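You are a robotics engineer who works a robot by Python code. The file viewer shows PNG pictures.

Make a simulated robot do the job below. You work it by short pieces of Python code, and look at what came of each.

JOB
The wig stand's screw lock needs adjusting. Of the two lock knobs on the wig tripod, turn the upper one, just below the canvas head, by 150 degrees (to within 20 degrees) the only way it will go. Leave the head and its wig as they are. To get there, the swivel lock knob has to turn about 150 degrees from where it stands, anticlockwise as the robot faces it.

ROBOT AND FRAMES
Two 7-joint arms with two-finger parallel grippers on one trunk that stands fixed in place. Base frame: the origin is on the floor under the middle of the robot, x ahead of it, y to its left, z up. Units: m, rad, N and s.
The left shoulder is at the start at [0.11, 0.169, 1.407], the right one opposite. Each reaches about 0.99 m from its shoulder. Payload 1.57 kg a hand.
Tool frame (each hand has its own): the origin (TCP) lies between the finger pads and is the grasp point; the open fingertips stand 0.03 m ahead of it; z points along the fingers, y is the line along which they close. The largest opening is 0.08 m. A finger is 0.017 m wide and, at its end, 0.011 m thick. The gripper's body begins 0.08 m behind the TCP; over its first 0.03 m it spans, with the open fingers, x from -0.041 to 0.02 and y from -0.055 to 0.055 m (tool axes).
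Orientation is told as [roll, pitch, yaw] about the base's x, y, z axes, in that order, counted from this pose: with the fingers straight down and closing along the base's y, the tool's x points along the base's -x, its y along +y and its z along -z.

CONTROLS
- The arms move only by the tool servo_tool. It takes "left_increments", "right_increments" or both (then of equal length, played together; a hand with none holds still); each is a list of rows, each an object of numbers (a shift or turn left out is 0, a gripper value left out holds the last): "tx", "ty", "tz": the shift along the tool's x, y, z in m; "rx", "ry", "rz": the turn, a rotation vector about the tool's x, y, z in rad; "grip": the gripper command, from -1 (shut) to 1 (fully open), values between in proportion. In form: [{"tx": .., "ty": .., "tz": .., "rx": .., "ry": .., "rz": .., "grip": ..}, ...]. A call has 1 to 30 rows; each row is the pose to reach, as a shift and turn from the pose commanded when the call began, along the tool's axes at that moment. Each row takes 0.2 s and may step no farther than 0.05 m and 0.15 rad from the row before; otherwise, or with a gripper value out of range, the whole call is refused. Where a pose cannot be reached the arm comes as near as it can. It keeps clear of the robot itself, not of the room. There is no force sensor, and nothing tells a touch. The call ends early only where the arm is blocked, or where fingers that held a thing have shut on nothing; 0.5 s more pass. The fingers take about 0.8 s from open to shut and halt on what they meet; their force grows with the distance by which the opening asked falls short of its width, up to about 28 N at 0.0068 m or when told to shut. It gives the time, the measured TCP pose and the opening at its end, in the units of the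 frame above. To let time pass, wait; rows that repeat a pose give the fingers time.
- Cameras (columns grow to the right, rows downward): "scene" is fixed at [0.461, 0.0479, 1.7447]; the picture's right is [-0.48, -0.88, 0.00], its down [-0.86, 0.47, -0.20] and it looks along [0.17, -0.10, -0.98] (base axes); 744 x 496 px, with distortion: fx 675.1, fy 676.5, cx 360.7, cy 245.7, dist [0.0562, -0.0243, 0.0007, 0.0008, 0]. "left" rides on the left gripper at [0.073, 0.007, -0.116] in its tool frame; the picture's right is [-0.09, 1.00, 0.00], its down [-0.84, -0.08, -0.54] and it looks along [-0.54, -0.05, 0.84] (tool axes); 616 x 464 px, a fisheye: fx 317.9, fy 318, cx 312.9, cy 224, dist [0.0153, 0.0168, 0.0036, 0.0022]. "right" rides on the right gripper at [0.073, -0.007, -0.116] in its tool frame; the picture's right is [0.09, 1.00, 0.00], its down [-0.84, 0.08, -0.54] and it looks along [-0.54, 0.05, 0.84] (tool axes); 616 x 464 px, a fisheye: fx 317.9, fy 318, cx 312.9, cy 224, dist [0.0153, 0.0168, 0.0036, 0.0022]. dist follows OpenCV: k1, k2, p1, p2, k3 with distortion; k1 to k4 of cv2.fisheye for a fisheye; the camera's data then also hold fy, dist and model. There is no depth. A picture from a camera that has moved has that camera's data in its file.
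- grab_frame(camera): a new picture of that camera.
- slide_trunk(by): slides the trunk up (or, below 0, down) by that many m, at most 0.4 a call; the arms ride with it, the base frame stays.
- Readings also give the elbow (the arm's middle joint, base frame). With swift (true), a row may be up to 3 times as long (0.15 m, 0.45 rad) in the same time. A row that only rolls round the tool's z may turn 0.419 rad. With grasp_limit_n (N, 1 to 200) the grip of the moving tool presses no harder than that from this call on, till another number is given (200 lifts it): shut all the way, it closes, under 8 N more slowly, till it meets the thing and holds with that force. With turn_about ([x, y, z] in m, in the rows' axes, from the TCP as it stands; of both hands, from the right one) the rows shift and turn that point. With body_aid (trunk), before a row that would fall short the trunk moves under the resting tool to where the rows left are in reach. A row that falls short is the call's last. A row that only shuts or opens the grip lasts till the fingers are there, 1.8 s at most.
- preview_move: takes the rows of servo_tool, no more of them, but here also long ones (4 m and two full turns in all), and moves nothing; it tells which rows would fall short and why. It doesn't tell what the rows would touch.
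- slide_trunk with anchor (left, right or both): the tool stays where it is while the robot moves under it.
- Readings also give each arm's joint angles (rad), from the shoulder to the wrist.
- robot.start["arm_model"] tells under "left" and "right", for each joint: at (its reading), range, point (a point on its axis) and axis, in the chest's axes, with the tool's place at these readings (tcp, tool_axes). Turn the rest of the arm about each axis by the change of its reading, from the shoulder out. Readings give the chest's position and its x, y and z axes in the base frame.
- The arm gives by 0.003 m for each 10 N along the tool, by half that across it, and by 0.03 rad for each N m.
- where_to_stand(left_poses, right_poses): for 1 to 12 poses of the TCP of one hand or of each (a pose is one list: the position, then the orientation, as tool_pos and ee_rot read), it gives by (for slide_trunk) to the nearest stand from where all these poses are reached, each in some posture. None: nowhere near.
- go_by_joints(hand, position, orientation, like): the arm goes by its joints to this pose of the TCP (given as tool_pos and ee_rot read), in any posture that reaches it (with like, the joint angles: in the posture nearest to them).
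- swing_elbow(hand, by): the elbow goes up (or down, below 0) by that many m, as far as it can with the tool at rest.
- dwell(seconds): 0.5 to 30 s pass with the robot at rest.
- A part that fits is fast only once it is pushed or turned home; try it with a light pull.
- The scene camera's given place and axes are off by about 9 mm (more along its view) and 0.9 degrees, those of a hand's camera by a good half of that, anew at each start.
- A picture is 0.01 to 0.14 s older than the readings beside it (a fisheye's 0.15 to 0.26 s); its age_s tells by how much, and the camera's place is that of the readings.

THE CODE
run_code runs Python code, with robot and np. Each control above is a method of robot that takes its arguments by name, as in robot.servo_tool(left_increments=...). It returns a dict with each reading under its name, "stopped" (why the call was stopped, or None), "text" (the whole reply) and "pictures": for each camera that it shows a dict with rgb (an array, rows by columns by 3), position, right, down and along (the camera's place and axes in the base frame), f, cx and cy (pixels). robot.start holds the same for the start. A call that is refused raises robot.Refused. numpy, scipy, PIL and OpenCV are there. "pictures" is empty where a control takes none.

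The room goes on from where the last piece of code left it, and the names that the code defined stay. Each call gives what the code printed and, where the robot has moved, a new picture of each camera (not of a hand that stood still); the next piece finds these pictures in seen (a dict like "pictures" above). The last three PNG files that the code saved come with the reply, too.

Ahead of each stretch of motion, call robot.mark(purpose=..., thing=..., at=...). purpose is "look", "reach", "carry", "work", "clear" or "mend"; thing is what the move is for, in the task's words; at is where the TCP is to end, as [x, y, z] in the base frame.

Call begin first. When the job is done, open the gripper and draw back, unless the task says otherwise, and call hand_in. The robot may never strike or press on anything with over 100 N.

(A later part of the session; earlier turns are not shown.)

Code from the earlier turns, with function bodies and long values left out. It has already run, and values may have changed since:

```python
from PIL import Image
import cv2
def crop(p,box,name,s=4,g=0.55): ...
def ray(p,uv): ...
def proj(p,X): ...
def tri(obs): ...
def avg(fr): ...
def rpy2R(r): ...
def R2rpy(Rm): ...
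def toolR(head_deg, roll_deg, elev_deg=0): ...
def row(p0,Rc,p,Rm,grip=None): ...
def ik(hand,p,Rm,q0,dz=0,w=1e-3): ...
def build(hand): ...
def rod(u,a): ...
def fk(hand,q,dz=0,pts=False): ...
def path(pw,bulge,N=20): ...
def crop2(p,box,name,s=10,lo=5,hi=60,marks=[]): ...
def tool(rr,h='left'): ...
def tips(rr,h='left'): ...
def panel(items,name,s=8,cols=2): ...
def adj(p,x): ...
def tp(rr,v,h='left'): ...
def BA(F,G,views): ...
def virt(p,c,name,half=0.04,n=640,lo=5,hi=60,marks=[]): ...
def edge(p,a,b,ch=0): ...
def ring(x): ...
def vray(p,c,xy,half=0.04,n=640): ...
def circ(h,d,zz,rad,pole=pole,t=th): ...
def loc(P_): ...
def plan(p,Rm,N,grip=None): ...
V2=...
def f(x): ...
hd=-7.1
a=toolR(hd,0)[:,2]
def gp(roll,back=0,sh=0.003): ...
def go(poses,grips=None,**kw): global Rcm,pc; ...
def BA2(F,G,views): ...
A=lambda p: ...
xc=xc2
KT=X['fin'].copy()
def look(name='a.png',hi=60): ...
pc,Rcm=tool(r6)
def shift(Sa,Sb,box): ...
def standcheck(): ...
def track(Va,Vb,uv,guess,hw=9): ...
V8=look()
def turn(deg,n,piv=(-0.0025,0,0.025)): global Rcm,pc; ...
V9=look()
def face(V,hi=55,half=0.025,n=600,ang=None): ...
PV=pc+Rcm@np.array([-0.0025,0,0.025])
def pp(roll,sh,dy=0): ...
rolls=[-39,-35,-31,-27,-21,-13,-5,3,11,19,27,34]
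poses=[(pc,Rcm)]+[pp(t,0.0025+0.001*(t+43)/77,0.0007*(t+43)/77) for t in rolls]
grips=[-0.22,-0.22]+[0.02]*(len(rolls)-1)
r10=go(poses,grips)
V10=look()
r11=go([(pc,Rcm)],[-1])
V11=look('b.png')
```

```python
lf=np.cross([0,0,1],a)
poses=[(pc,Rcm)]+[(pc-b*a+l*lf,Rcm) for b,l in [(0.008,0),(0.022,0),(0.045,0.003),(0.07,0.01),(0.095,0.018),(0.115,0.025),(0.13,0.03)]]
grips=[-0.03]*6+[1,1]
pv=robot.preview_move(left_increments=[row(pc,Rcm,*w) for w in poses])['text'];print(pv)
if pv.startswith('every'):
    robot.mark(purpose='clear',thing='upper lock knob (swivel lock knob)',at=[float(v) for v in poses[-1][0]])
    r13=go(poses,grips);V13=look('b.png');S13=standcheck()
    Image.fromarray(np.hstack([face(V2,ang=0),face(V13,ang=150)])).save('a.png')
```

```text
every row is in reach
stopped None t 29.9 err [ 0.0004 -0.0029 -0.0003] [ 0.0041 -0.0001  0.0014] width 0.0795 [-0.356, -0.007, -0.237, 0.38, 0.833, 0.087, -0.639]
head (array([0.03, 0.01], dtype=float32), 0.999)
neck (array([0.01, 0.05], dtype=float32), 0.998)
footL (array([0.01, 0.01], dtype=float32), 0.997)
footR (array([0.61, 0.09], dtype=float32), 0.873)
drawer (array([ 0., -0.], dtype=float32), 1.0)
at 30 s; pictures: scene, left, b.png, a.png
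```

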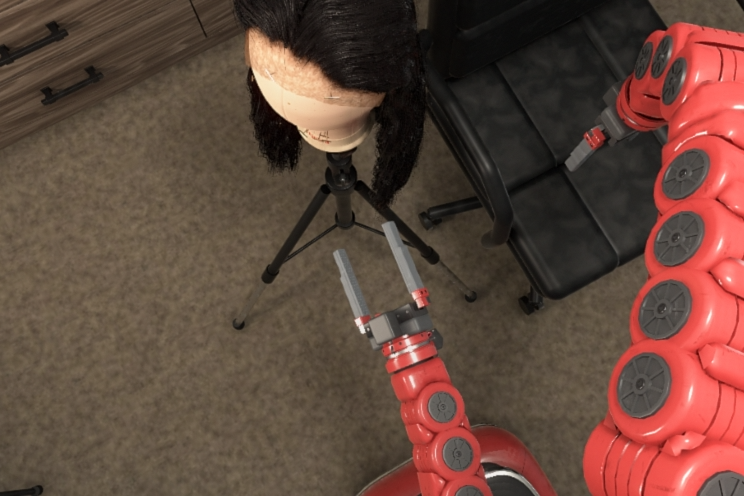

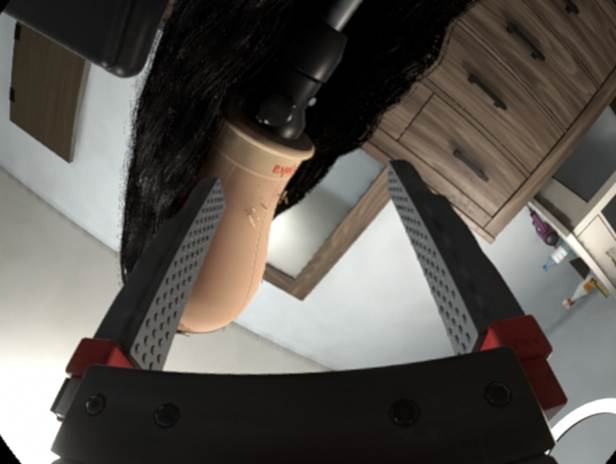

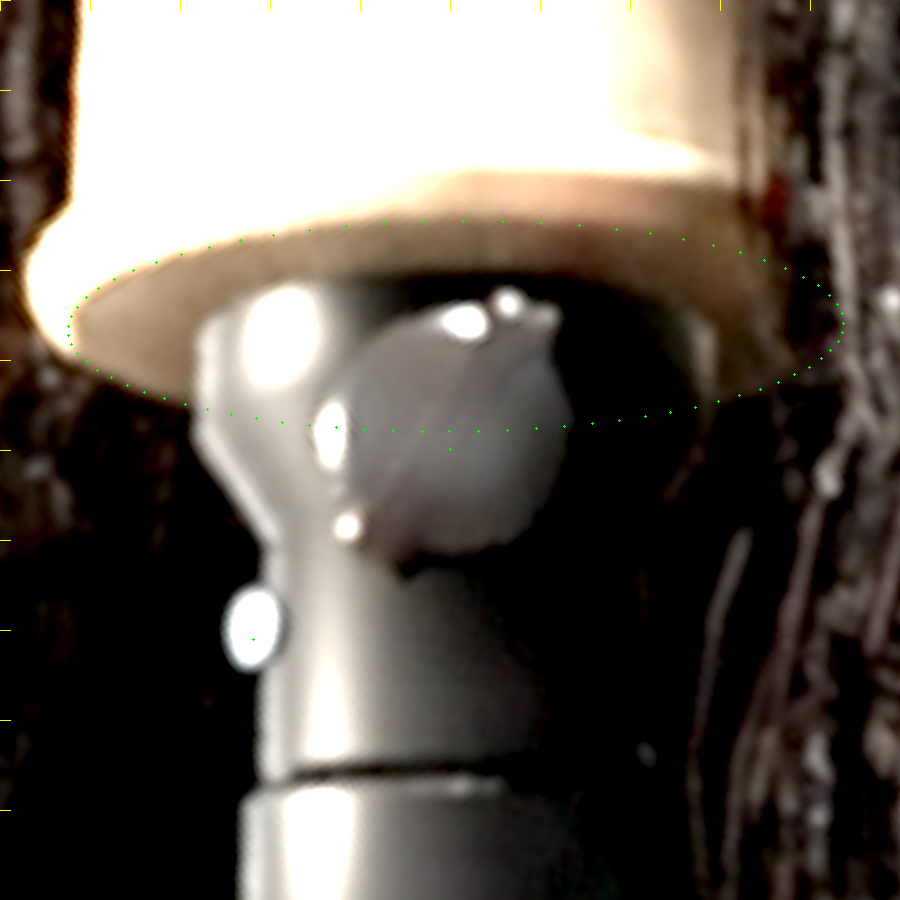

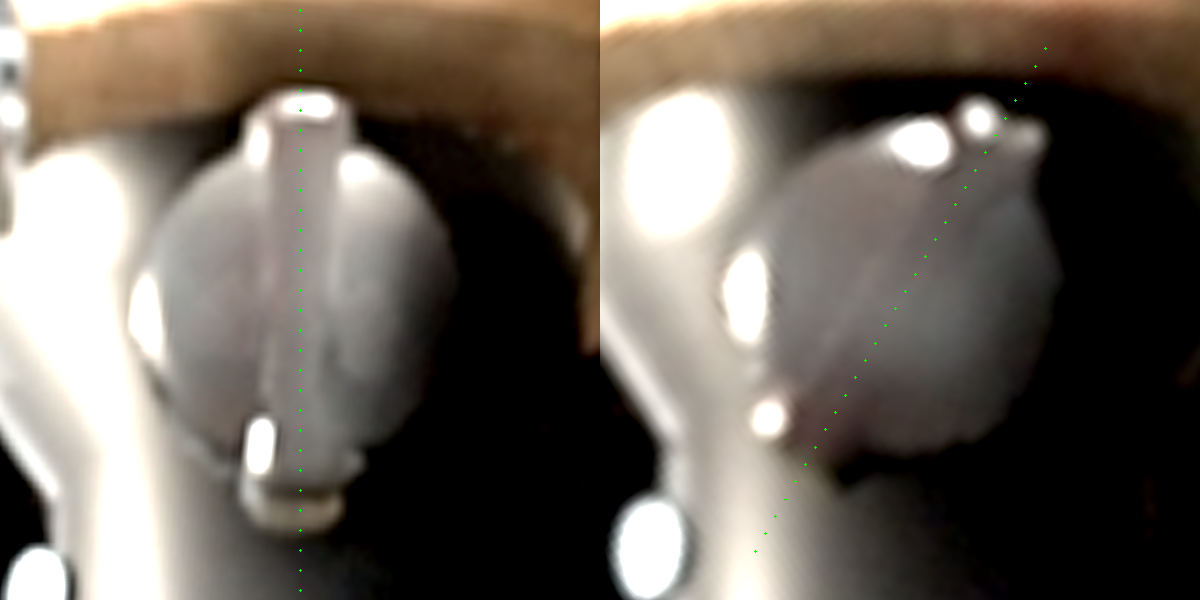

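Request:
hand_in()

```text
Handed in.
```

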